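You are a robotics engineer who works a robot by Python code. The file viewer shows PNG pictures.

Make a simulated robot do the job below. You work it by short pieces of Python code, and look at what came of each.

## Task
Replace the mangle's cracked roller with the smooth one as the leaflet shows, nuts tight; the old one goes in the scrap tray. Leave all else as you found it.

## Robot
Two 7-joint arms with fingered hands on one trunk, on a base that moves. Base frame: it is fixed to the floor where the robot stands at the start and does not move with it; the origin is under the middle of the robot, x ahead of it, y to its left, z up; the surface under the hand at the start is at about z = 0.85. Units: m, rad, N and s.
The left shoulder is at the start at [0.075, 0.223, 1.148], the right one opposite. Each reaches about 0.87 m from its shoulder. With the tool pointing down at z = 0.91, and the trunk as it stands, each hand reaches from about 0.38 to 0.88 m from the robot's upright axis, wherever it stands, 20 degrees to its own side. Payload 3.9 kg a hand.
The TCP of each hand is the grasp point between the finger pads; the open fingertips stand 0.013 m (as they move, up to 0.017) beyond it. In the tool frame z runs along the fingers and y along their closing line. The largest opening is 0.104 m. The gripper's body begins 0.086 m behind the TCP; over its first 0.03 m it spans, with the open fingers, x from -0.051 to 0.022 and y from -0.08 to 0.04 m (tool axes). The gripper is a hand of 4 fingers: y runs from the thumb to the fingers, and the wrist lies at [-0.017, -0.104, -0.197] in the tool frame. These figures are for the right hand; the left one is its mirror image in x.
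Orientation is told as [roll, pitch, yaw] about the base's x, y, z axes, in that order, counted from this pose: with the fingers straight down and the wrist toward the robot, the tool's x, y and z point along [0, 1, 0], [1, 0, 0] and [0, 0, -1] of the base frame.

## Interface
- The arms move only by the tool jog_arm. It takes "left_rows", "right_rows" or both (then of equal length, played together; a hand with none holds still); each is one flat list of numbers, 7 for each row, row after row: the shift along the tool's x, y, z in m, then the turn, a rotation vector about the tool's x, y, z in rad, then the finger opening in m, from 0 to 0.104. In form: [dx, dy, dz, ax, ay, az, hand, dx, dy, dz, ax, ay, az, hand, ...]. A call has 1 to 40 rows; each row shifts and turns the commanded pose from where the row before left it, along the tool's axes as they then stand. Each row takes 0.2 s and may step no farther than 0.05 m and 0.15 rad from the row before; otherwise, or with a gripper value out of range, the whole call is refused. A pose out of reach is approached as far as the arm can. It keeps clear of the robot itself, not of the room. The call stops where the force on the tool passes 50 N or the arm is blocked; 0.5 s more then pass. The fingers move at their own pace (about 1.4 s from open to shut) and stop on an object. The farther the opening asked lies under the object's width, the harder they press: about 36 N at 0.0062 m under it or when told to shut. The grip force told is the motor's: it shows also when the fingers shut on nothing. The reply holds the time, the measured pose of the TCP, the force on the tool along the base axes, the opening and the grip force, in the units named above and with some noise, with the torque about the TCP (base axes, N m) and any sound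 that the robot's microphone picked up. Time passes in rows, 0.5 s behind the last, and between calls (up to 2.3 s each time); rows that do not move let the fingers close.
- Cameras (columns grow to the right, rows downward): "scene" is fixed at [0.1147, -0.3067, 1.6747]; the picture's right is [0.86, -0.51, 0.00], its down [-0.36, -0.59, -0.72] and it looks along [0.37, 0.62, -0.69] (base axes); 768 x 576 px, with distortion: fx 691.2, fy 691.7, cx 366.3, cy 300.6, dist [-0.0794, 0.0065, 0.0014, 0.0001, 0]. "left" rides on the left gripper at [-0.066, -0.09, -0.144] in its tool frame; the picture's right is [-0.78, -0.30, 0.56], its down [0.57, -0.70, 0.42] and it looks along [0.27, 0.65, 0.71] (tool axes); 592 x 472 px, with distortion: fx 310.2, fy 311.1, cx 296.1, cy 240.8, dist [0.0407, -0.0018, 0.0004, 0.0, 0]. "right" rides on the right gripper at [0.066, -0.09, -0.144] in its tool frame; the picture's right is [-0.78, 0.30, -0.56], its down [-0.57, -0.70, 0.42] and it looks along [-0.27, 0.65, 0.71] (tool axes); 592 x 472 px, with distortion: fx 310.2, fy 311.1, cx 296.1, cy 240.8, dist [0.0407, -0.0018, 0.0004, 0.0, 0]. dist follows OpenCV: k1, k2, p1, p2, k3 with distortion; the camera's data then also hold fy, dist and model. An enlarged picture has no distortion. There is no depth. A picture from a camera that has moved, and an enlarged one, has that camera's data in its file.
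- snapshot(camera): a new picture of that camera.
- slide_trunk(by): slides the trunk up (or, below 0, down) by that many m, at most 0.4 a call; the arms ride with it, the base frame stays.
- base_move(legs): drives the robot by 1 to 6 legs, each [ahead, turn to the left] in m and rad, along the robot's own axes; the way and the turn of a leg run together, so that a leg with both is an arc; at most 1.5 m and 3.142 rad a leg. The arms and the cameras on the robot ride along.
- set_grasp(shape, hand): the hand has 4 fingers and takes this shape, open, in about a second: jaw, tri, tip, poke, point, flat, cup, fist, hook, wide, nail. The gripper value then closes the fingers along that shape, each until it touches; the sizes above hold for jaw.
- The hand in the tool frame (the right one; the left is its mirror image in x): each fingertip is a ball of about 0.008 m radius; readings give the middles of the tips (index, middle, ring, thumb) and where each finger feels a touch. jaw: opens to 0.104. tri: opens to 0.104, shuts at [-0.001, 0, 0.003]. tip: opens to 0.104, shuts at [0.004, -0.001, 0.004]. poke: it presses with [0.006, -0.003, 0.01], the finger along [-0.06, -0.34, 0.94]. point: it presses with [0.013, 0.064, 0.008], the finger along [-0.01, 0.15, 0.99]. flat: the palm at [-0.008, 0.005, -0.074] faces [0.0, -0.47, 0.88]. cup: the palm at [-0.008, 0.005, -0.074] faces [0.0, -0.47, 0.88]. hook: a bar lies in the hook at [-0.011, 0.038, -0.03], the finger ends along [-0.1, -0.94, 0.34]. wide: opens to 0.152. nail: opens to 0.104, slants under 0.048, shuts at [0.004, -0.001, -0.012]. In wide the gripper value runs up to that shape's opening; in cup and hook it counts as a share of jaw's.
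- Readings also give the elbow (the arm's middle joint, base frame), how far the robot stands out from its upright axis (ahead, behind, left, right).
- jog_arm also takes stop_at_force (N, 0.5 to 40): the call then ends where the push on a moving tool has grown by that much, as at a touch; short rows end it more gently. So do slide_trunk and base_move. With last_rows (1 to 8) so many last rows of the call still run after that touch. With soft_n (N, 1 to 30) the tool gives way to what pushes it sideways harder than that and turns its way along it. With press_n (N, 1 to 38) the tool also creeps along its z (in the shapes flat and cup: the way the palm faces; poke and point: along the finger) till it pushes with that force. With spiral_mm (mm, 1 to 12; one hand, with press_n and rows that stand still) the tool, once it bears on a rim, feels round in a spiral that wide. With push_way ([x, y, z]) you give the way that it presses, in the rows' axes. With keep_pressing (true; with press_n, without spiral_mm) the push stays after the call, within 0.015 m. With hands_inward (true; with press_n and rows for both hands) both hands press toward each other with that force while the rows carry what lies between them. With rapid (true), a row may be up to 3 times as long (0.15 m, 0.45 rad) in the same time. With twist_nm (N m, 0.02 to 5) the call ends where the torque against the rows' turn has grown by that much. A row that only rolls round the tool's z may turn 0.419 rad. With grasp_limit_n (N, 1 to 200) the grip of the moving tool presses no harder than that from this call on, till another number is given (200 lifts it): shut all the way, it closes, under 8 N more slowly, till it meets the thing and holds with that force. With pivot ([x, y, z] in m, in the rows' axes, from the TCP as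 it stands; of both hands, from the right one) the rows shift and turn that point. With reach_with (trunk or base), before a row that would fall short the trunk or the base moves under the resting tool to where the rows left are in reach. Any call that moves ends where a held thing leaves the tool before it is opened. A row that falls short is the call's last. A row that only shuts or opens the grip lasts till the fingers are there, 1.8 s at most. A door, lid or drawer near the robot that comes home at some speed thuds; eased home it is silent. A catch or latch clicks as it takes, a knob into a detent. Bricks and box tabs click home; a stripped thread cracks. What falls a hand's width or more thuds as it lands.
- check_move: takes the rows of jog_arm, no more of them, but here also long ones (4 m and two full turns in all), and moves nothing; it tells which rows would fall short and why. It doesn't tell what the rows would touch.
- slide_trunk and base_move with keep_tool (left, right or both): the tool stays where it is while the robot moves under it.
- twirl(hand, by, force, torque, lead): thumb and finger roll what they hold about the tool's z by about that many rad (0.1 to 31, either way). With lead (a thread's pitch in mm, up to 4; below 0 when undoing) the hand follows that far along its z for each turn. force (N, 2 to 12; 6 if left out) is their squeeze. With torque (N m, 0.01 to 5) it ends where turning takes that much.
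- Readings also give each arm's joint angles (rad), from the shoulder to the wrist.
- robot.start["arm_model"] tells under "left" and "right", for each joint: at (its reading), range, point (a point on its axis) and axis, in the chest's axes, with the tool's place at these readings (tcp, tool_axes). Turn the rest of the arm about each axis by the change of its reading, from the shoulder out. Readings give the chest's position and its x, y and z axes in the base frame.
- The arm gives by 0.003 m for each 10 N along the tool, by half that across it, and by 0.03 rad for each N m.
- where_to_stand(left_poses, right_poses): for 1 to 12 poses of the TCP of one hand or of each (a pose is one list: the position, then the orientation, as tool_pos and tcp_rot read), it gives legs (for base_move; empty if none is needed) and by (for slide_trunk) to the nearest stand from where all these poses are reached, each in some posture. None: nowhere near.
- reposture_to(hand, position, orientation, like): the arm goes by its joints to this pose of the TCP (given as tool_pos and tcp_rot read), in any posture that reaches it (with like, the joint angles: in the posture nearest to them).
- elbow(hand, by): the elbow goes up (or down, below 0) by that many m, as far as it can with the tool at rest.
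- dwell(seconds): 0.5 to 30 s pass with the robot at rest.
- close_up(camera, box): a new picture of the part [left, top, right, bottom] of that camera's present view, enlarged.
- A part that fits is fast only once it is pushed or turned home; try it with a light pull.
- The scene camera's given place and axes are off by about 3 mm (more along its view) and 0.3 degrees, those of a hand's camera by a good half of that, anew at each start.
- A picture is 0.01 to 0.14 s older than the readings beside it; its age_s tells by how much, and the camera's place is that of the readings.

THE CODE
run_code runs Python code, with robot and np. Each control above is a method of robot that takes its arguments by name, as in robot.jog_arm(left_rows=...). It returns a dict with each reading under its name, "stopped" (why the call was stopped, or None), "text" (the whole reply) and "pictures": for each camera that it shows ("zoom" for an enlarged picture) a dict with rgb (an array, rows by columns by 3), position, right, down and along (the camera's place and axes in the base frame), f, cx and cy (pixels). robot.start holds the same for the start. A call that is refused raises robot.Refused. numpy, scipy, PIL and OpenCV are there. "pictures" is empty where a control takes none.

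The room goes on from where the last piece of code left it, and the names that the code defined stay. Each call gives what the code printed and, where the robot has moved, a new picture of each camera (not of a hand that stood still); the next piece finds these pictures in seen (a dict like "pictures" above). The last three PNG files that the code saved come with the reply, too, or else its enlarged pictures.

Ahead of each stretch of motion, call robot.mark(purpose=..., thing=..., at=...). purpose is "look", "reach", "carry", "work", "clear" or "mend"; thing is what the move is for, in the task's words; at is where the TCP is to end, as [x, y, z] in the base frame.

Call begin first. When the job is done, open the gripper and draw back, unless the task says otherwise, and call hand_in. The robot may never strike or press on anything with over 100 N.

Request:
begin()

```text
The code runs in /workdir/runs/start0.
time: 0.0
left_tool_pos: [0.4222, 0.4577, 1.2548]
left_tcp_rot: [-0.001, 0.0, 0.0]
left_wrist_force: [-0.8, -0.3, -0.4]
left_wrist_torque: [0.03, -0.01, -0.03]
left_gripper_width: 0.1034
left_grasp_force: 0.1
left_shape: jaw
left_fingertips: [[-0.0126, 0.0587, 0.0035], [0.0117, 0.0596, 0.0041], [0.0343, 0.0596, -0.0004], [-0.0003, -0.0602, 0.0007]]
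left_joint angles: [0.244, 1.534, 0.723, 1.909, 1.609, -1.887, 0.38]
left_elbow: [0.1181, 0.5101, 1.1627]
right_tool_pos: [0.5059, 0.0128, 1.2309]
right_tcp_rot: [0.001, 0.002, 0.0]
right_wrist_force: [-0.3, 0.0, 0.1]
right_wrist_torque: [0.0, 0.02, 0.01]
right_gripper_width: 0.1037
right_grasp_force: 0.1
right_shape: jaw
right_fingertips: [[0.0123, 0.0589, 0.0031], [-0.0104, 0.0596, 0.0039], [-0.035, 0.0585, -0.0002], [-0.0006, -0.0596, 0.0003]]
right_joint angles: [1.857, 0.852, -0.953, 1.562, -1.763, 1.775, -2.07]
right_elbow: [0.3311, -0.3153, 1.2969]
trunk travel left (down, up): [-0.6, 0.34]
robot x, y, heading: [-0.0007, 0.0011, -0.003]
stands out: [0.582, 0.235, 0.575, 0.387]
chest position: [0.0008, 0.0005, 1.1472]
chest axes: [[1.0, 0.0, -0.0002], [0.0, 1.0, -0.0001], [0.0002, 0.0001, 1.0]]
at 0 s; pictures: scene, right, left
```

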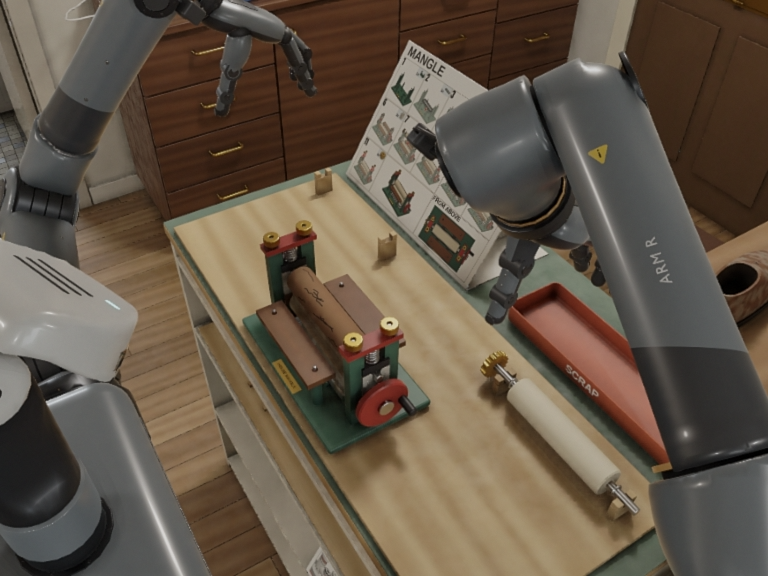

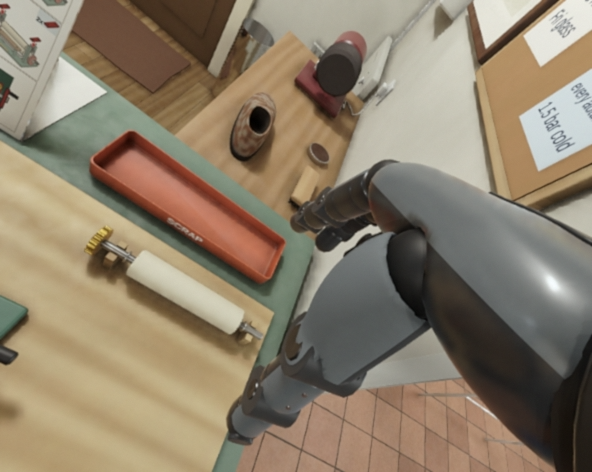

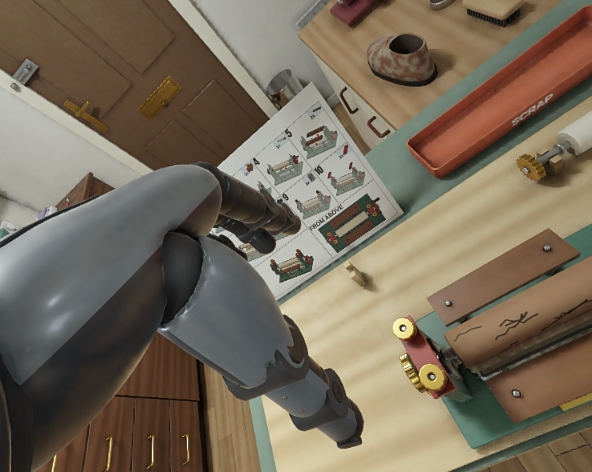

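```python
from PIL import Image
def sv(p,name):
    Image.fromarray(np.asarray(p['rgb']).astype(np.uint8)).save(name)
r=robot.close_up(camera='scene',box=[340,30,540,300]); sv(r['pictures']['zoom'],'a.png')
print(r['pictures']['zoom']['rgb'].shape, {k:v for k,v in r['pictures']['zoom'].items() if k!='rgb'})
r=robot.close_up(camera='scene',box=[230,200,450,460]); sv(r['pictures']['zoom'],'b.png')
r=robot.close_up(camera='left',box=[210,70,420,310]); sv(r['pictures']['zoom'],'c.png')
print(robot.start.keys())
print(robot.start['arm_model'])
```

```text
(576, 768, 3) {'position': array([ 0.1147, -0.3067,  1.6747]), 'right': array([ 0.8581, -0.5134,  0.    ]), 'down': array([-0.3551, -0.5936, -0.7222]), 'along': array([ 0.3708,  0.6198, -0.6917]), 'f': 1447.0, 'cx': 226.5, 'cy': 577.2, 'age_s': 0.077}
dict_keys(['stopped', 'text', 'time', 'left_tool_pos', 'left_tcp_rot', 'left_wrist_force', 'left_wrist_torque', 'left_gripper_width', 'left_grasp_force', 'left_shape', 'left_fingertips', 'left_joint angles', 'left_elbow', 'right_tool_pos', 'right_tcp_rot', 'right_wrist_force', 'right_wrist_torque', 'right_gripper_width', 'right_grasp_force', 'right_shape', 'right_fingertips', 'right_joint angles', 'right_elbow', 'trunk travel left (down, up)', 'robot x, y, heading', 'stands out', 'chest position', 'chest axes', 'pictures', 'arm_model'])
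{'left': {'at': [0.24382, 1.53484, 0.72326, 1.90852, 1.60832, -1.88688, 0.38048], 'range': [[-1.15192, 2.96706], [-0.40143, 2.56563], [-2.56563, 2.56563], [0.03491, 2.51327], [-2.86234, 2.86234], [-2.00713, 2.00713], [-3.00197, 3.00197]], 'point': [[0.0698, 0.1534, 0.0001], [0.0748, 0.2227, 0.0007], [0.0817, 0.3091, -0.0016], [0.115, 0.5101, 0.0174], [0.1793, 0.4994, 0.1097], [0.3175, 0.4747, 0.3041], [0.3506, 0.4747, 0.2602]], 'axis': [[0.0, -0.9553, -0.2957], [0.9704, -0.0714, 0.2308], [-0.0796, -0.9965, 0.0264], [0.8132, -0.0802, -0.5764], [-0.5176, 0.3532, -0.7794], [-0.2965, -0.9284, -0.2239], [-0.6019, -0.0003, 0.7985]], 'slides': [False, False, False, False, False, False, False], 'tcp': [0.422, 0.4579, 0.1076], 'tool_axes': [[-0.0001, 1.0, 0.0003], [1.0, 0.0001, 0.0002], [0.0002, 0.0003, -1.0]]}, 'right': {'at': [1.85773, 0.85085, -0.95365, 1.56242, -1.76208, 1.7743, -2.06979], 'range': [[-1.15192, 2.96706], [-0.40143, 2.56563], [-2.56563, 2.56563], [0.03491, 2.51327], [-2.86234, 2.86234], [-2.00713, 2.00713], [-3.00197, 3.00197]], 'point': [[0.0698, -0.1537, 0.0001], [0.0895, -0.2154, 0.0252], [0.1604, -0.2526, 0.0586], [0.3331, -0.3137, 0.1497], [0.385, -0.2329, 0.2095], [0.4003, -0.0042, 0.2797], [0.4334, -0.0042, 0.2358]], 'axis': [[0.0, -0.9554, 0.2954], [0.2831, -0.2833, -0.9163], [0.8172, -0.4289, 0.3851], [-0.5214, -0.2654, 0.811], [0.2524, 0.8599, 0.4437], [-0.7012, 0.4785, -0.5286], [0.602, 0.0001, -0.7985]], 'slides': [False, False, False, False, False, False, False], 'tcp': [0.5048, 0.0127, 0.0832], 'tool_axes': [[-0.0001, 1.0, 0.0001], [1.0, 0.0001, 0.0003], [0.0003, 0.0001, -1.0]]}}
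at 0 s; pictures: a.png, b.png, c.png
```

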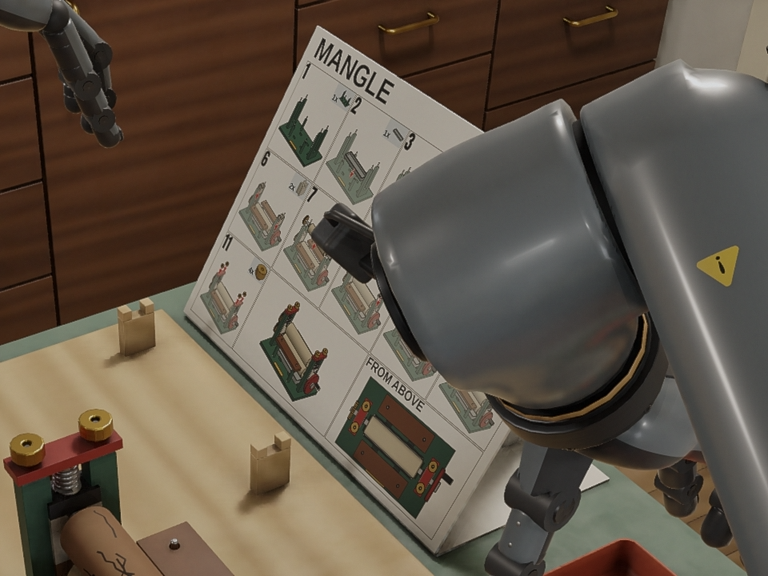

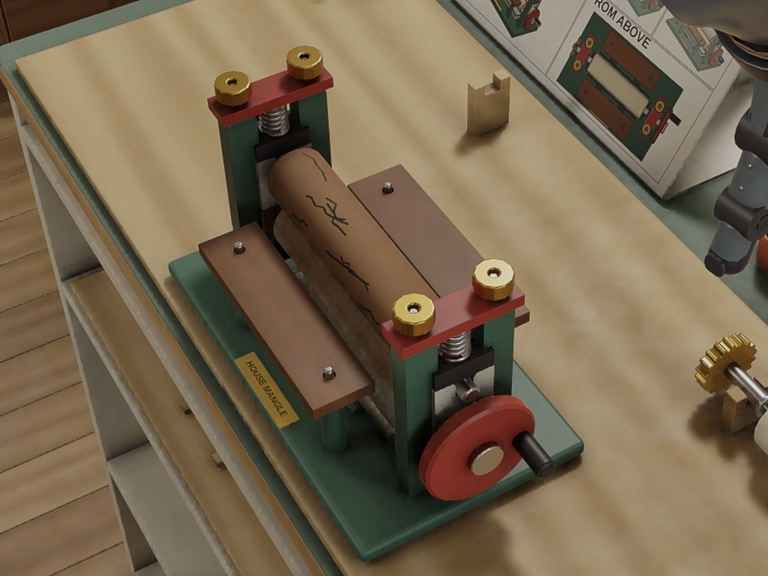

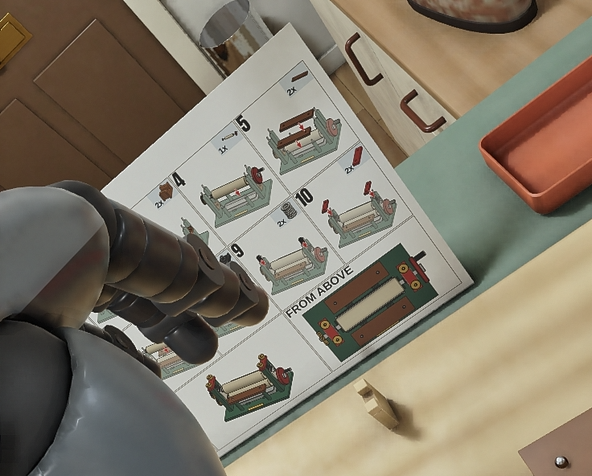

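```python
def zoom(cam,box,name=None):
    r=robot.close_up(camera=cam,box=[int(b) for b in box]); p=r['pictures']['zoom']
    if name: sv(p,name)
    return p
zoom('scene',[350,60,460,170],'a.png')
zoom('scene',[345,125,465,235],'b.png')
zoom('left',[255,120,375,225],'c.png')
```

```text
at 0 s; pictures: a.png, b.png, c.png
```

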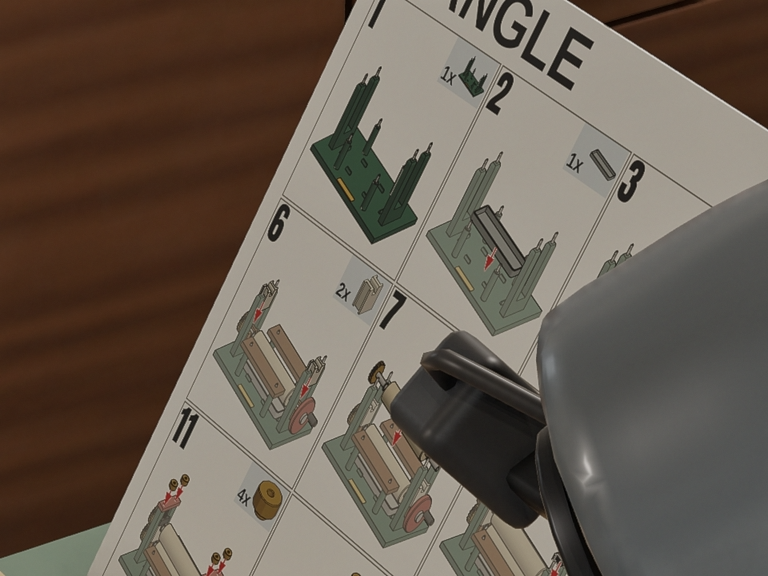

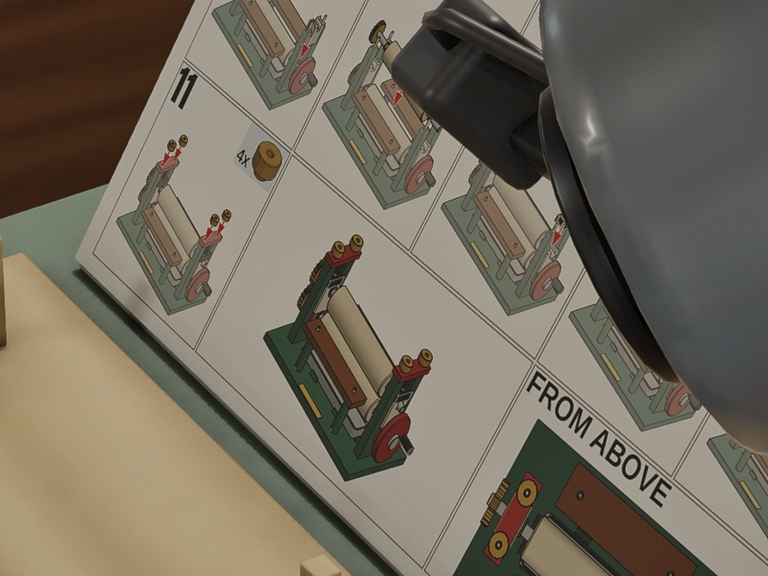

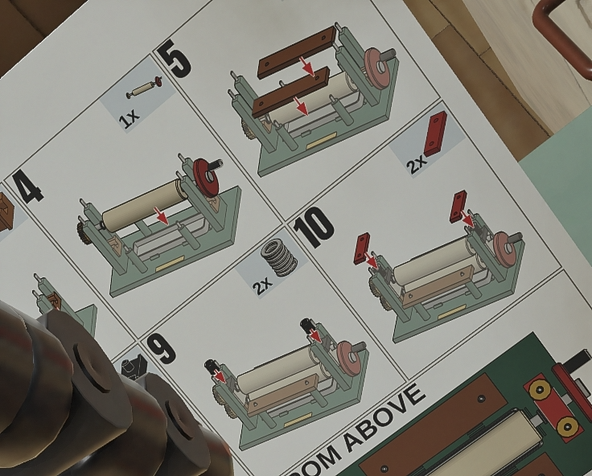

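```python
zoom('scene',[240,210,368,306],'a.png')
zoom('scene',[310,305,450,435],'b.png')
zoom('left',[380,290,510,420],'c.png')
```

```text
at 0 s; pictures: a.png, b.png, c.png
```

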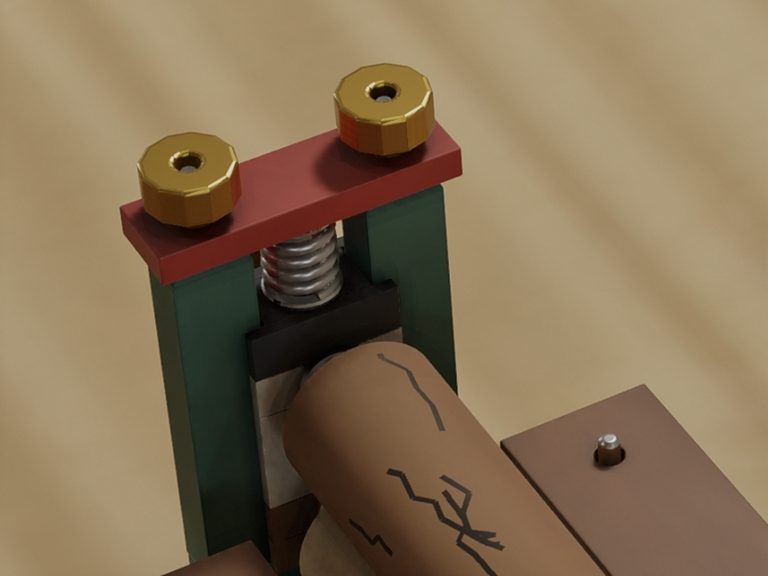

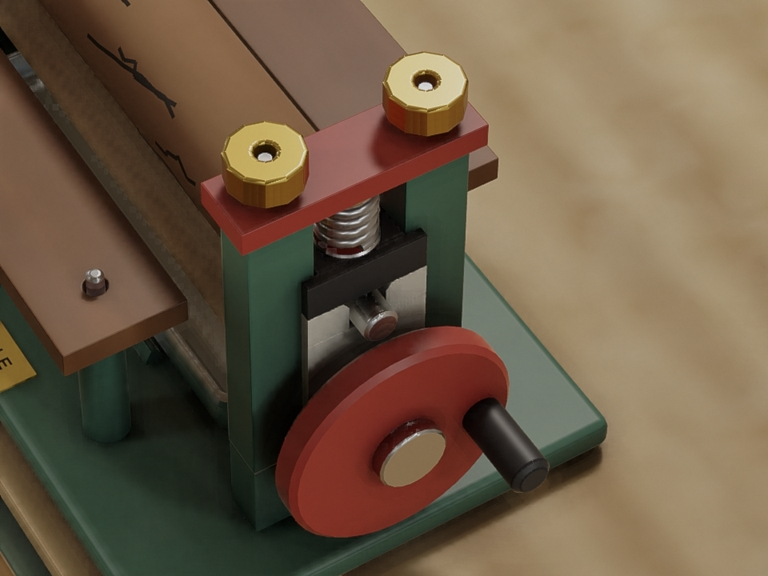

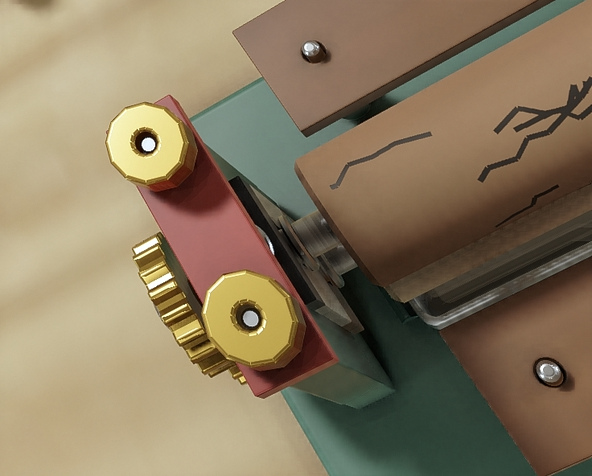

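```python
zoom('left',[255,165,315,225],'a.png')
zoom('scene',[465,330,665,530],'b.png')
zoom('right',[70,120,300,360],'c.png')
```

```text
at 0 s; pictures: a.png, b.png, c.png
```

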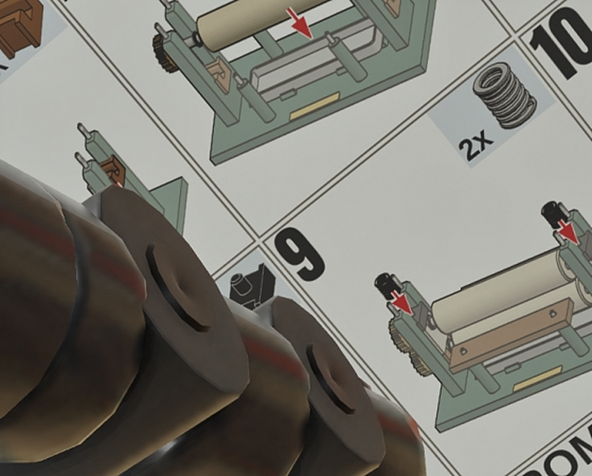

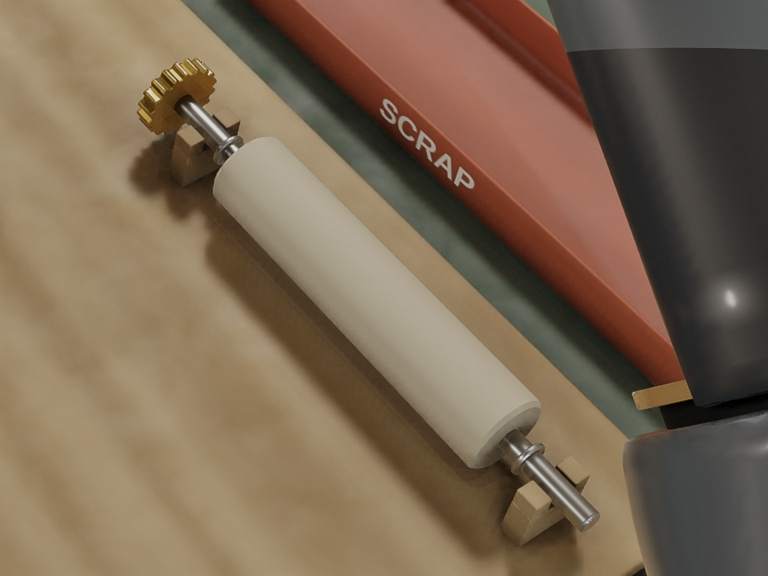

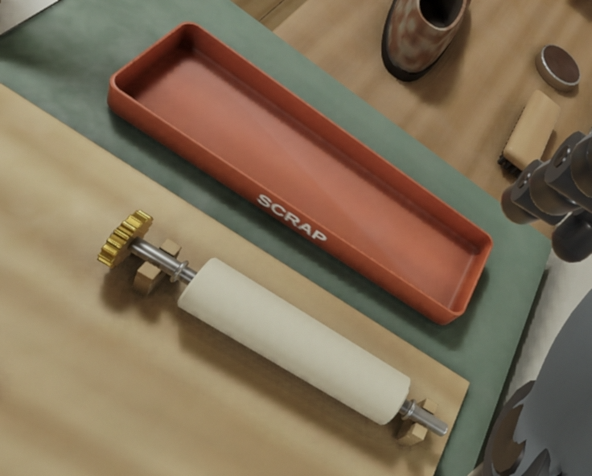

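```python
zoom('left',[305,185,400,260],'a.png')
zoom('left',[255,230,330,295],'b.png')
zoom('scene',[290,160,420,270],'c.png')
```

```text
at 0 s; pictures: a.png, b.png, c.png
```

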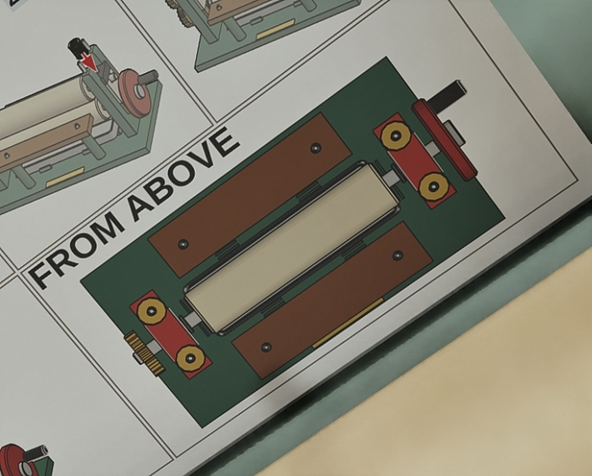

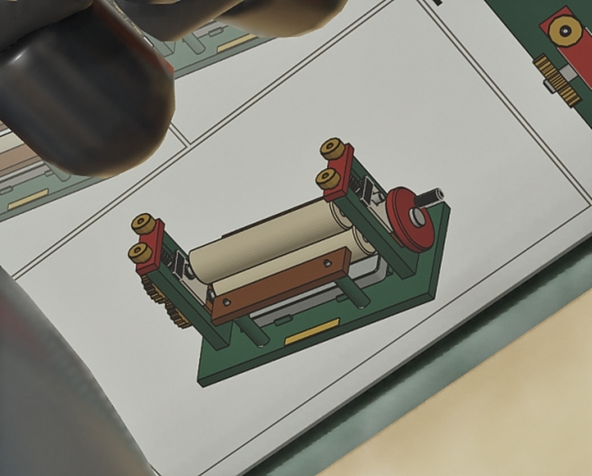

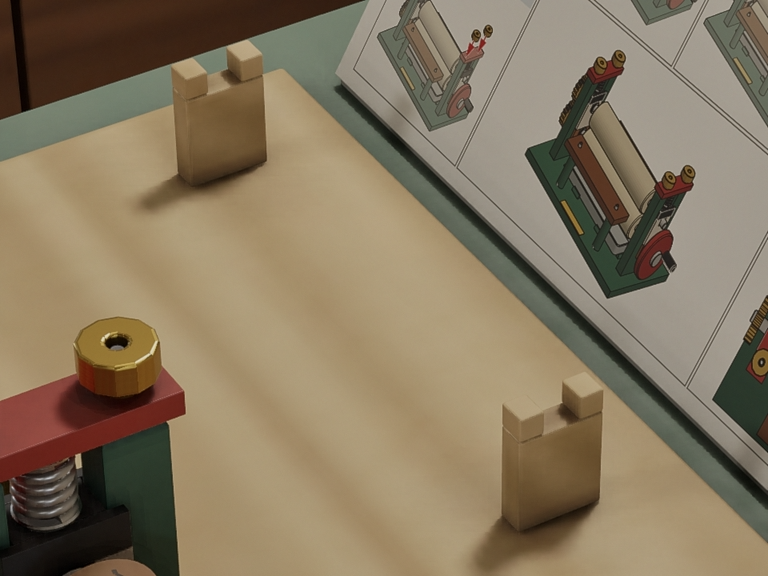

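```python
import cv2
from scipy.spatial.transform import Rotation as Rot
np.set_printoptions(precision=4,suppress=True,linewidth=160)
def ray(p,u,v):
    f=p['f']; fy=p.get('fy',f)
    x=(u-p['cx'])/f; y=(v-p['cy'])/fy
    if p.get('dist') is not None:
        K=np.array([[f,0,p['cx']],[0,fy,p['cy']],[0,0,1.]])
        x,y=cv2.undistortPoints(np.array([[[u,v]]],float),K,np.array(p['dist'],float))[0,0]
    d=np.array(p['right'])*x+np.array(p['down'])*y+np.array(p['along'])
    return np.array(p['position'],float),d/np.linalg.norm(d)
def proj(p,X):
    X=np.atleast_2d(np.array(X,float))-np.array(p['position'])
    c=np.stack([X@np.array(p['right']),X@np.array(p['down']),X@np.array(p['along'])],1)
    f=p['f']; fy=p.get('fy',f)
    if p.get('dist') is not None:
        K=np.array([[f,0,p['cx']],[0,fy,p['cy']],[0,0,1.]])
        return cv2.projectPoints(c,np.zeros(3),np.zeros(3),K,np.array(p['dist'],float))[0][:,0]
    return np.stack([p['cx']+f*c[:,0]/c[:,2],p['cy']+fy*c[:,1]/c[:,2]],1)
def tri(*obs):
    A=np.zeros((3,3));b=np.zeros(3);rs=[]
    for p,u,v in obs:
        o,d=ray(p,u,v); M=np.eye(3)-np.outer(d,d); A+=M;b+=M@o; rs.append((o,d))
    X=np.linalg.solve(A,b)
    return X,[round(float(np.linalg.norm(np.cross(X-o,d))),4) for o,d in rs]
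def onz(p,u,v,z):
    o,d=ray(p,u,v); return o+d*(z-o[2])/d[2]
S0=robot.start['pictures']
for k in S0: print(k,{a:b for a,b in S0[k].items() if a!='rgb'})
sA=zoom('scene',[240,210,368,306]); sB=zoom('scene',[310,305,450,435]); lA=zoom('left',[380,290,510,420])
print('far nut L',tri((sA,384,92),(lA,146,143)))
print('near nut L',tri((sA,188,162),(lA,250,315)))
print('pin far',tri((sA,609,439),(lA,311,48)))
print('bar corner',tri((sA,123,208),(lA,256,396)))
```

```text
scene {'position': array([ 0.1147, -0.3067,  1.6747]), 'right': array([ 0.8581, -0.5134,  0.    ]), 'down': array([-0.3551, -0.5936, -0.7222]), 'along': array([ 0.3708,  0.6198, -0.6917]), 'f': 691.2, 'cx': 366.3, 'cy': 300.6, 'fy': 691.7, 'dist': array([-0.0794,  0.0065,  0.0014,  0.0001,  0.    ]), 'model': 'radial', 'age_s': 0.077}
right {'position': array([0.4166, 0.0799, 1.3744]), 'right': array([ 0.296 , -0.7762,  0.5566]), 'down': array([-0.7011, -0.5724, -0.4253]), 'along': array([ 0.6488, -0.2643, -0.7136]), 'f': 310.2, 'cx': 296.1, 'cy': 240.8, 'fy': 311.1, 'dist': array([ 0.0407, -0.0018,  0.0004,  0.    ,  0.    ]), 'model': 'radial', 'age_s': 0.043}
left {'position': array([0.3348, 0.3926, 1.3976]), 'right': array([-0.298 , -0.7757, -0.5564]), 'down': array([-0.7019,  0.5731, -0.4229]), 'along': array([ 0.6469,  0.2645, -0.7152]), 'f': 310.2, 'cx': 296.1, 'cy': 240.8, 'fy': 311.1, 'dist': array([ 0.0407, -0.0018,  0.0004,  0.    ,  0.    ]), 'model': 'radial', 'age_s': 0.027}
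far nut L (array([0.4567, 0.4478, 1.0423]), [0.0006, 0.0006])
near nut L (array([0.4031, 0.4471, 1.0427]), [0.0001, 0.0001])
pin far (array([0.4874, 0.3931, 0.9533]), [0.0009, 0.0009])
bar corner (array([0.3888, 0.4596, 1.0254]), [0.0006, 0.0006])
at 0 s; pictures: 017_zoom.png, 018_zoom.png, 019_zoom.png
```

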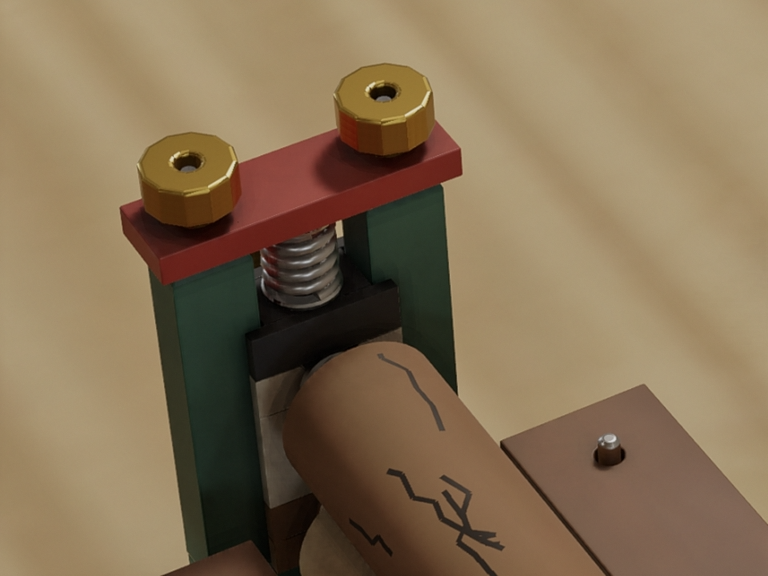

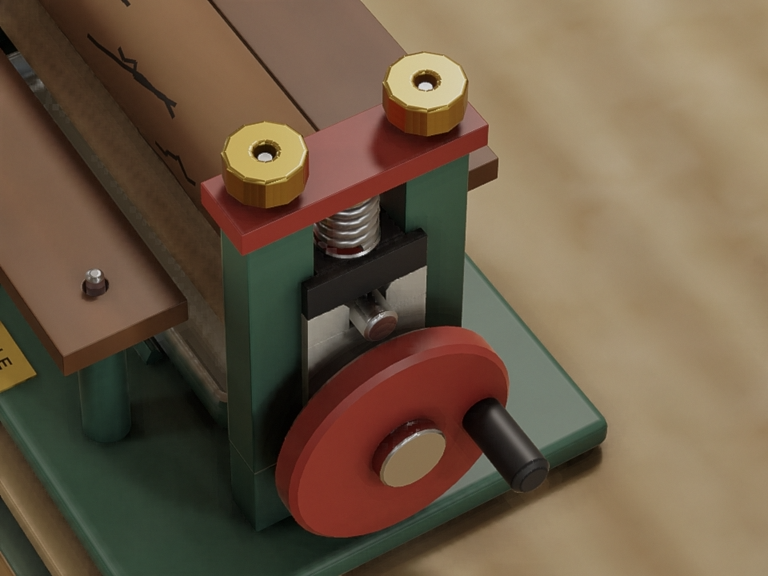

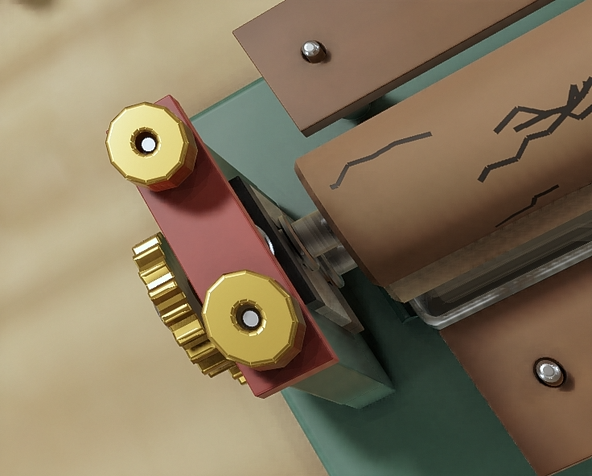

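```python
print('R far',onz(sB,426,79,1.0425),'R near',onz(sB,265,150,1.0425))
for uv in [(138,172),(240,168),(334,100),(434,96)]: print('nut edge',onz(sA,*uv,1.0425))
for uv in [(121,207),(161,261),(461,149),(438,122)]: print('barL top',onz(sA,*uv,1.0254))
for uv in [(201,184),(243,236),(489,122),(466,99)]: print('barR top',onz(sB,*uv,1.0254))
sc=S0['scene']; rc=S0['right']; lc=S0['left']
sR=zoom('scene',[465,330,665,530]); rR=zoom('right',[70,120,300,360])
print('shaft end',tri((sR,589,521),(rR,446,431)))
print('mat corner',tri((sR,641,575),(rR,469,383)))
print('tray corner', tri((sc,510,313),(lc,409,143)))
print('rest', tri((sR,520,545),(rR,408,445)))
print('rest2', tri((sR,184,186),(rR,146,296)))
for uv in [(175,228),(331,168),(640,531),(400,575),(333,452),(430,403),(243,321)]: print('z.85',uv,onz(sc,*uv,0.85))
sT=zoom('scene',[440,330,560,420],'a.png'); lT=zoom('left',[490,110,592,200],'b.png'); rT=zoom('right',[70,215,170,295],'c.png')
```

```text
R far [0.458  0.2091 1.0425] R near [0.4039 0.2087 1.0425]
nut edge [0.3911 0.4501 1.0425]
nut edge [0.4132 0.4387 1.0425]
nut edge [0.445  0.4512 1.0425]
nut edge [0.4672 0.4398 1.0425]
barL top [0.3891 0.4601 1.0254]
barL top [0.3888 0.4359 1.0254]
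barL top [0.4724 0.4372 1.0254]
barL top [0.4726 0.4499 1.0254]
barR top [0.3893 0.2205 1.0254]
barR top [0.3898 0.1971 1.0254]
barR top [0.4737 0.1986 1.0254]
barR top [0.473  0.21   1.0254]
shaft end (array([ 0.6295, -0.1096,  0.8921]), [0.0004, 0.0004])
mat corner (array([ 0.6884, -0.128 ,  0.8369]), [0.0196, 0.0196])
tray corner (array([0.7616, 0.2701, 0.8999]), [0.0396, 0.0396])
rest (array([ 0.6146, -0.094 ,  0.8603]), [0.0005, 0.0005])
rest2 (array([0.6133, 0.1479, 0.858 ]), [0.0012, 0.0012])
z.85 (175, 228) [0.3414 0.8002 0.85  ]
z.85 (331, 168) [0.7043 0.8279 0.85  ]
z.85 (640, 531) [ 0.6402 -0.1213  0.85  ]
z.85 (400, 575) [ 0.3421 -0.0072  0.85  ]
z.85 (333, 452) [0.3585 0.1921 0.85  ]
z.85 (430, 403) [0.525  0.1934 0.85  ]
z.85 (243, 321) [0.3539 0.4961 0.85  ]
at 0 s; pictures: a.png, b.png, c.png
```

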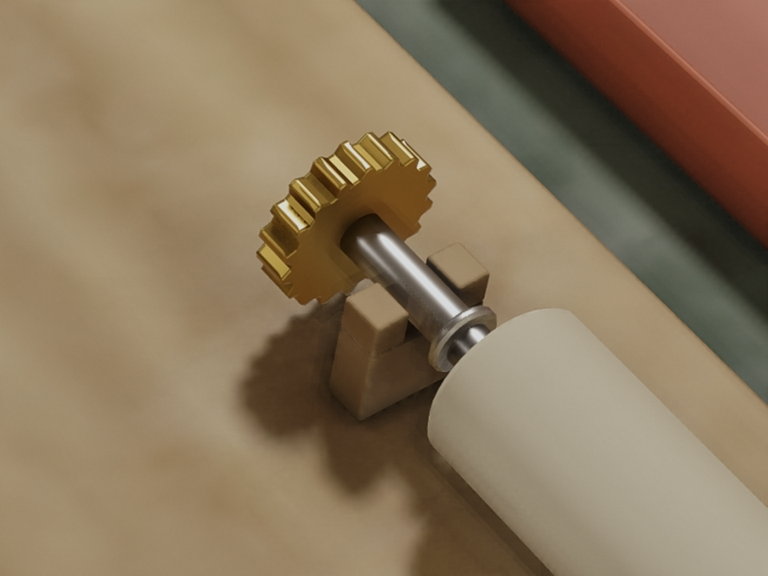

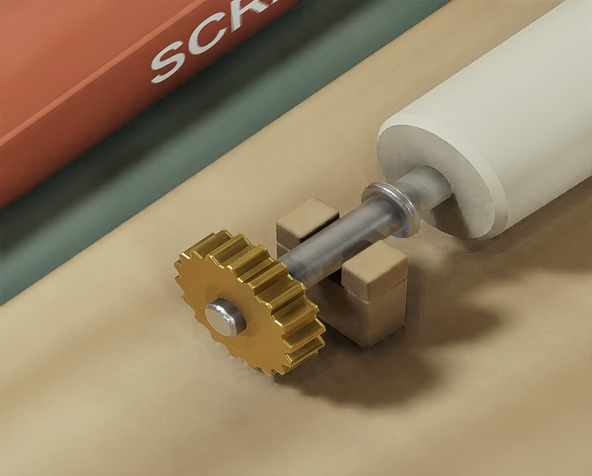

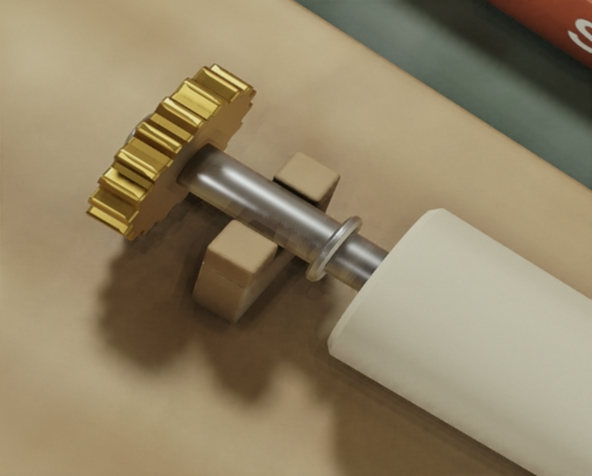

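```python
print('rest near top',tri((sT,376,305),(lT,374,259),(rT,241,247)))
print('rest far top',tri((sT,458,266),(lT,308,217),(rT,308,177)))
print('rest bottom corner near-right',tri((sT,362,419),(rT,234,322)))
print('rest bottom corner near-left',tri((sT,332,391),(lT,366,348),(rT,194,299)))
sU=zoom('scene',[570,450,666,530],'a.png'); rU=zoom('right',[210,295,285,360],'b.png')
sV=zoom('scene',[495,270,615,360]); 
print('gear shaft end',onz(lT,222,318,0.892))
rV=zoom('right',[80,120,170,200],'c.png')
```

```text
rest near top (array([0.6124, 0.151 , 0.8985]), [0.0016, 0.0021, 0.0024])
rest far top (array([0.6364, 0.1507, 0.8978]), [0.0016, 0.0025, 0.0025])
rest bottom corner near-right (array([0.6135, 0.1481, 0.8581]), [0.001, 0.001])
rest bottom corner near-left (array([0.6088, 0.156 , 0.8641]), [0.0018, 0.0026, 0.0027])
gear shaft end [0.6247 0.1834 0.892 ]
at 0 s; pictures: a.png, b.png, c.png
```

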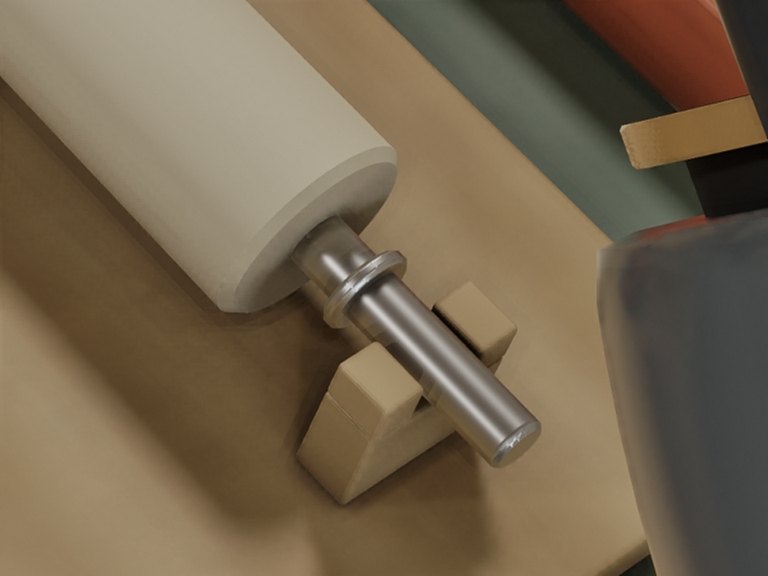

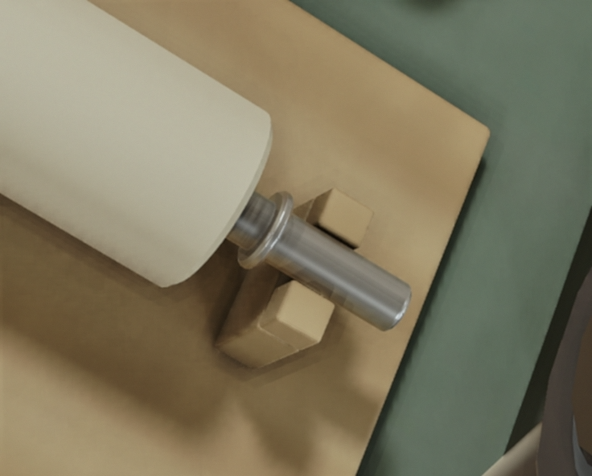

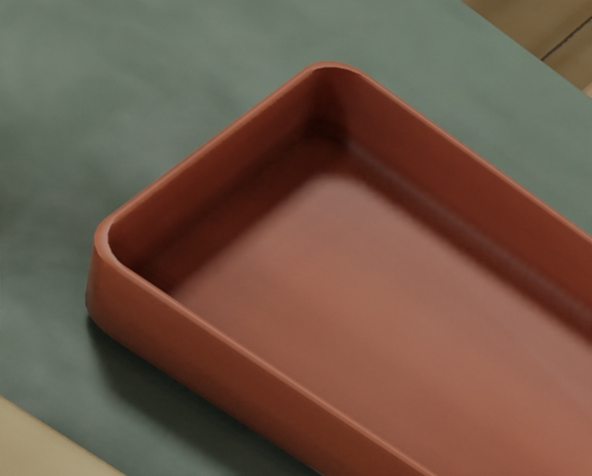

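```python
print('rest near top',tri((sU,377,377),(rU,298,312)))
print('rest far top',tri((sU,476,322),(rU,343,216)))
print('shaft end',tri((sU,517,444),(rU,402,307)))
print('rest bottom',tri((sU,343,504),(rU,258,368)))
print('board corner',onz(rU,490,129,0.859))
sv(sV,'a.png')
print('tray', tri((rc,92,163),(sc,510,313)),tri((rc,131,131),(sc,556,283)), tri((rc,131,131),(lc,408,143)),tri((rc,92,163),(lc,440,177)))
for uv in [(108,88),(190,22),(493,240),(458,316)]: print('tray rim',onz(rR,*uv,0.88))
for uv in [(175,228),(331,168),(640,531),(400,575),(333,452),(430,403),(243,321)]: print('z.859',uv,onz(sc,*uv,0.859))
for uv in [(323,191),(387,258)]: print('rests',onz(sc,*uv,0.859))
s1=zoom('scene',[270,222,318,286],'b.png'); s2=zoom('scene',[345,335,409,415],'c.png')
```

```text
rest near top (array([ 0.6177, -0.0871,  0.8907]), [0.0006, 0.0006])
rest far top (array([ 0.6431, -0.088 ,  0.8891]), [0.0001, 0.0001])
shaft end (array([ 0.6306, -0.1097,  0.8904]), [0.0004, 0.0004])
rest bottom (array([ 0.6134, -0.094 ,  0.8598]), [0.0001, 0.0001])
board corner [ 0.6993 -0.1262  0.859 ]
tray (array([0.7626, 0.2893, 0.8382]), [0.0024, 0.0024]) (array([0.846 , 0.2785, 0.8759]), [0.0005, 0.0005]) (array([0.8252, 0.2696, 0.8957]), [0.0024, 0.0024]) (array([0.7286, 0.2703, 0.8785]), [0.0089, 0.0089])
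tray rim [0.7349 0.2743 0.88  ]
tray rim [0.8448 0.2772 0.88  ]
tray rim [ 0.8477 -0.0812  0.88  ]
tray rim [ 0.7415 -0.0807  0.88  ]
z.859 (175, 228) [0.3389 0.7881 0.859 ]
z.859 (331, 168) [0.6979 0.8155 0.859 ]
z.859 (640, 531) [ 0.6345 -0.1234  0.859 ]
z.859 (400, 575) [ 0.3397 -0.0105  0.859 ]
z.859 (333, 452) [0.3558 0.1867 0.859 ]
z.859 (430, 403) [0.5205 0.1879 0.859 ]
z.859 (243, 321) [0.3513 0.4873 0.859 ]
rests [0.6425 0.7486 0.859 ]
rests [0.642  0.5012 0.859 ]
at 0 s; pictures: a.png, b.png, c.png
```

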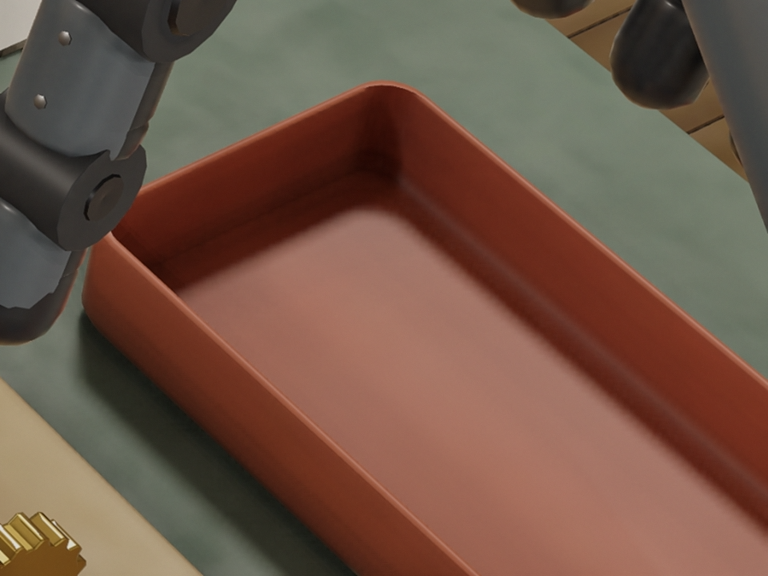

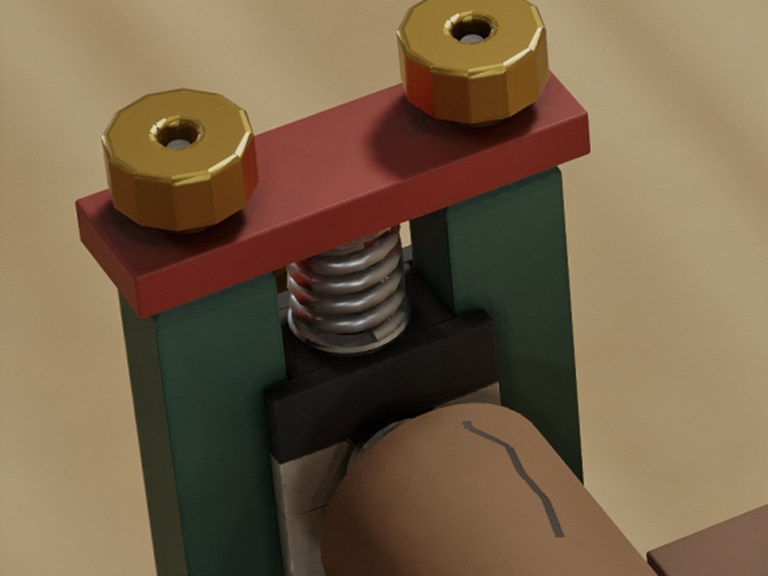

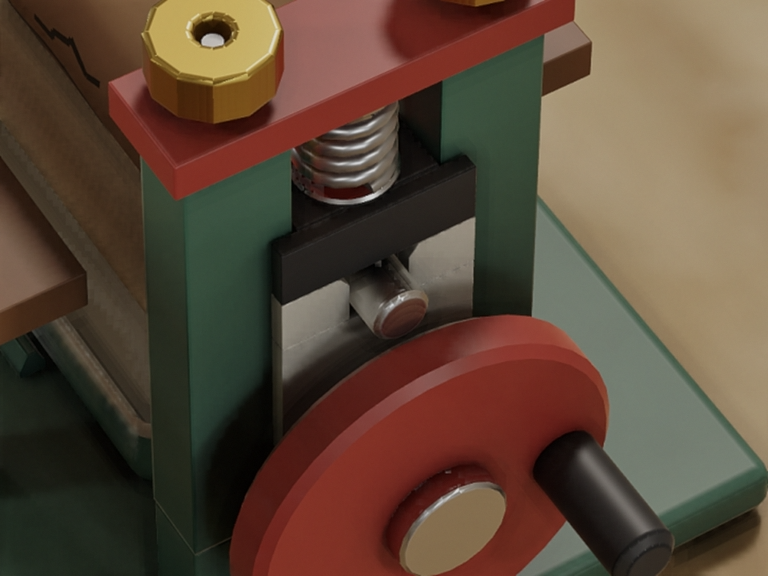

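```python
from scipy.spatial.transform import Slerp
R0=np.array([[0,1,0],[1,0,0],[0,0,-1.]]).T
def RM(rpy): return Rot.from_euler('xyz',rpy).as_matrix()@R0
def RY(deg): return RM([0,0,np.radians(deg)])
def rpy(R): return Rot.from_matrix(R@R0.T).as_euler('xyz')
def read(h,n=6):
    P=[];Rs=[];F=[];T=[];W=[];tips=[]
    for i in range(n):
        r=robot.snapshot(camera=h)
        P.append(r[h+'_tool_pos']);Rs.append(RM(r[h+'_tcp_rot']))
        F.append(r[h+'_wrist_force']);T.append(r[h+'_wrist_torque']);W.append(r[h+'_gripper_width']);tips.append(r[h+'_fingertips'])
    return dict(p=np.mean(P,0),R=Rot.from_matrix(np.array(Rs)).mean().as_matrix(),F=np.mean(F,0),T=np.mean(T,0),w=np.mean(W),tips=np.mean(tips,0),sd=np.std(P,0),r=r)
def poses2rows(p,R,poses):
    rows=[]
    for (q,Q,w) in poses:
        d=R.T@(q-p); a=Rot.from_matrix(R.T@Q).as_rotvec()
        rows+=list(d)+list(a)+[float(w)]; p,R=q,Q
    return [float(x) for x in rows]
r=robot.snapshot(camera='right'); print(r.keys()); print(r['text'])
for h,tg,yaw in [('right',[0.404,0.209,1.04],90),('right',[0.458,0.209,1.04],90),('right',[0.40,0.06,0.873],90),('right',[0.5,0.06,0.873],90),('left',[0.404,0.447,1.04],-90),('left',[0.457,0.447,1.04],-90),('left',[0.40,0.58,0.873],-90),('left',[0.52,0.58,0.873],-90)]:
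    p=np.array(robot.start[h+'_tool_pos']);R=RM(robot.start[h+'_tcp_rot'])
    rows=poses2rows(p,R,[(np.array(tg),RY(yaw),0.05)])
    c=robot.check_move(**{h+'_rows':rows}); print(h,tg,c['text'])
```

```text
dict_keys(['stopped', 'text', 'taken', 'pictures'])
taken
right [0.404, 0.209, 1.04] right hand would fall short: row 1 (row 1: joint 7 at its end (1 is at the shoulder); short by 0.059 m and 0.314 rad; another posture of the arm reaches the last pose; with reach_with the robot looks for a place from which the rows are in reach)
right fingertips at the last pose, as now bent (base frame): [[0.391, 0.268, 1.036], [0.414, 0.269, 1.035], [0.438, 0.268, 1.039], [0.403, 0.149, 1.038]]
right [0.458, 0.209, 1.04] right hand would fall short: row 1 (row 1: joint 7 at its end (1 is at the shoulder); short by 0.076 m and 0.419 rad; another posture of the arm reaches the last pose; with reach_with the robot looks for a place from which the rows are in reach)
right fingertips at the last pose, as now bent (base frame): [[0.445, 0.268, 1.036], [0.468, 0.269, 1.035], [0.492, 0.268, 1.039], [0.457, 0.149, 1.038]]
right [0.4, 0.06, 0.873] right hand would fall short: row 1 (row 1: joint 7 at its end (1 is at the shoulder); short by 0.1 m and 0.419 rad; another posture of the arm reaches the last pose; with reach_with the robot looks for a place from which the rows are in reach)
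right fingertips at the last pose, as now bent (base frame): [[0.388, 0.119, 0.869], [0.411, 0.12, 0.868], [0.435, 0.119, 0.872], [0.4, 0.0, 0.871]]
right [0.5, 0.06, 0.873] right hand would fall short: row 1 (row 1: joint 7 at its end (1 is at the shoulder); short by 0.131 m and 0.576 rad; another posture of the arm reaches the last pose; with reach_with the robot looks for a place from which the rows are in reach)
right fingertips at the last pose, as now bent (base frame): [[0.488, 0.119, 0.869], [0.511, 0.12, 0.868], [0.535, 0.119, 0.872], [0.5, 0.0, 0.871]]
left [0.404, 0.447, 1.04] every row is in reach
left fingertips at the last pose, as now bent (base frame): [[0.392, 0.389, 1.037], [0.415, 0.388, 1.036], [0.439, 0.388, 1.04], [0.404, 0.508, 1.039]]
left [0.457, 0.447, 1.04] every row is in reach
left fingertips at the last pose, as now bent (base frame): [[0.445, 0.389, 1.037], [0.468, 0.388, 1.036], [0.492, 0.388, 1.04], [0.457, 0.508, 1.039]]
left [0.4, 0.58, 0.873] every row is in reach
left fingertips at the last pose, as now bent (base frame): [[0.388, 0.522, 0.87], [0.411, 0.521, 0.869], [0.435, 0.521, 0.873], [0.4, 0.641, 0.872]]
left [0.52, 0.58, 0.873] left hand would fall short: row 1 (row 1: the arm is stretched; short by 0.01 m and 0.035 rad; no clear posture reaches the last pose from here; it does with the base 0.1 m ahead and 0.0 to the left; it does with the tool turned by [0.192, -0.192, 0.0] rad about the base axes; with reach_with the robot looks for a place from which the rows are in reach)
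left fingertips at the last pose, as now bent (base frame): [[0.508, 0.522, 0.87], [0.531, 0.521, 0.869], [0.555, 0.521, 0.873], [0.52, 0.641, 0.872]]
at 0 s; pictures: scene
```

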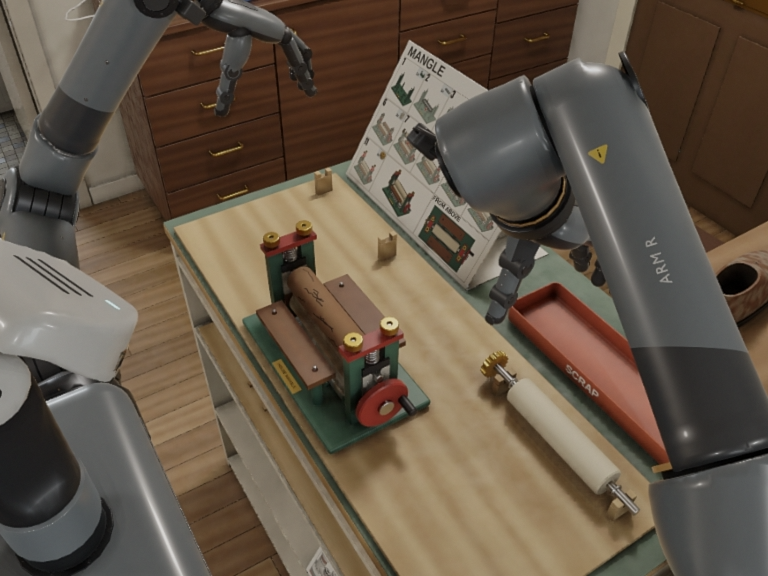

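```python
from scipy.optimize import least_squares
AM=robot.start['arm_model']; CH=np.array([0,0,1.1475])
def fk(h,q,ch=None):
    ch=CH if ch is None else ch
    m=AM[h]; R=np.eye(3); t=np.zeros(3); pts=[]
    for i in range(7):
        a=np.array(m['axis'][i]); a/=np.linalg.norm(a); p=np.array(m['point'][i])
        pts.append(R@p+t+ch)
        Ri=Rot.from_rotvec(a*(q[i]-m['at'][i])).as_matrix()
        t=t+R@(p-Ri@p); R=R@Ri
    return R@np.array(m['tcp'])+t+ch, R@np.array(m['tool_axes']).T, np.array(pts)
def ik(h,p,R,q0,ch=None,wq=0.002):
    rg=np.array(AM[h]['range'])
    def f(q):
        pp,RR,_=fk(h,q,ch); return np.r_[pp-p,0.3*Rot.from_matrix(R.T@RR).as_rotvec(),wq*(q-q0)]
    s=least_squares(f,np.clip(q0,rg[:,0]+.06,rg[:,1]-.06),bounds=(rg[:,0]+.05,rg[:,1]-.05))
    return s.x,np.linalg.norm(f(s.x)[:6])
rng=np.random.default_rng(0)
def allik(h,p,R,n=30,ch=None):
    rg=np.array(AM[h]['range']); out=[]
    for i in range(n):
        q,e=ik(h,np.array(p),R,rng.uniform(rg[:,0],rg[:,1]),ch,0.0003)
        if e<0.002: out.append(q)
    out.sort(key=lambda q:(np.sign(q[5]),q[2]))
    for q in out: print(q.round(2),'elbow',fk(h,q,ch)[2][3].round(3))
allik('right',[0.43,0.209,1.04],RY(90),24)
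print()
allik('right',[0.43,0.328,0.98],RY(0),24)
print()
allik('left',[0.43,0.209,1.04],RY(-90),16)
```

```text
[ 2.61  0.29 -2.13  1.53 -2.81 -0.59 -1.  ] elbow [ 0.239 -0.113  1.407]
[ 1.35  0.33 -0.92  1.79  1.4  -1.3   0.06] elbow [ 0.376 -0.219  1.114]
[ 1.28  0.27 -0.85  1.79  1.32 -1.38  0.04] elbow [ 0.371 -0.208  1.091]
[ 1.2   0.18 -0.77  1.78  1.23 -1.48  0.01] elbow [ 0.362 -0.191  1.064]
[ 0.91 -0.35 -0.45  1.69  0.67 -1.9  -0.28] elbow [ 0.277 -0.078  0.989]
[ 2.77  0.15 -2.52  1.77  1.14  0.71  1.37] elbow [ 0.202 -0.079  1.412]
[ 2.43  0.44 -2.23  1.67  0.31  0.52  1.89] elbow [ 0.286 -0.167  1.386]
[ 2.29  0.5  -2.08  1.6  -0.07  0.54  2.16] elbow [ 0.312 -0.191  1.36 ]
[ 1.07 -0.06 -0.43  1.42 -2.18  1.68  2.7 ] elbow [ 0.335 -0.142  1.026]

[ 2.63 -0.25 -1.93  1.25  2.08 -0.94  1.83] elbow [0.202 0.014 1.32 ]
[ 2.23 -0.15 -1.66  1.29  1.55 -1.26  1.93] elbow [ 0.283 -0.024  1.278]
[ 2.19 -0.14 -1.63  1.29  1.5  -1.29  1.93] elbow [ 0.29  -0.027  1.27 ]
[ 2.17 -0.14 -1.61  1.29  1.47 -1.31  1.92] elbow [ 0.293 -0.029  1.266]
[ 1.9  -0.17 -1.42  1.27  1.16 -1.53  1.86] elbow [ 0.319 -0.04   1.206]
[ 1.7  -0.24 -1.28  1.23  0.91 -1.67  1.77] elbow [ 0.321 -0.04   1.156]
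[ 1.49 -0.35 -1.12  1.17  0.6  -1.78  1.62] elbow [ 0.304 -0.031  1.104]
[ 1.49 -0.35 -1.12  1.17  0.59 -1.78  1.62] elbow [ 0.304 -0.031  1.103]
[ 2.22 -0.19 -1.66  0.86 -1.48  1.27 -1.61] elbow [ 0.28  -0.016  1.267]
[ 2.17 -0.19 -1.59  0.86 -1.57  1.31 -1.61] elbow [ 0.287 -0.019  1.259]
[ 1.78 -0.25 -1.09  0.9  -2.28  1.6  -1.7 ] elbow [ 0.315 -0.032  1.18 ]

[ 0.46  1.27 -0.    2.2   2.04 -1.56 -0.62] elbow [0.178 0.489 1.092]
[ 0.47  0.79  0.16  2.22  1.78 -1.96 -0.49] elbow [0.219 0.419 0.989]
[-0.67  2.15  0.87  2.04  2.65 -1.08 -1.08] elbow [0.135 0.461 1.297]
[ 1.9   1.76 -1.96  1.97 -0.65  1.12  1.81] elbow [0.149 0.484 1.265]
[ 1.66  1.76 -1.7   1.96 -0.68  1.15  1.85] elbow [0.15  0.487 1.255]
[ 1.24  1.74 -1.22  1.95 -0.73  1.19  1.9 ] elbow [0.153 0.493 1.233]
[ 0.89  1.68 -0.81  1.92 -0.81  1.25  1.97] elbow [0.158 0.497 1.206]
[ 2.39 -0.33  2.34  2.25  1.43  1.96  0.3 ] elbow [0.266 0.016 1.295]
at 0 s; pictures: none, as the robot has not moved
```

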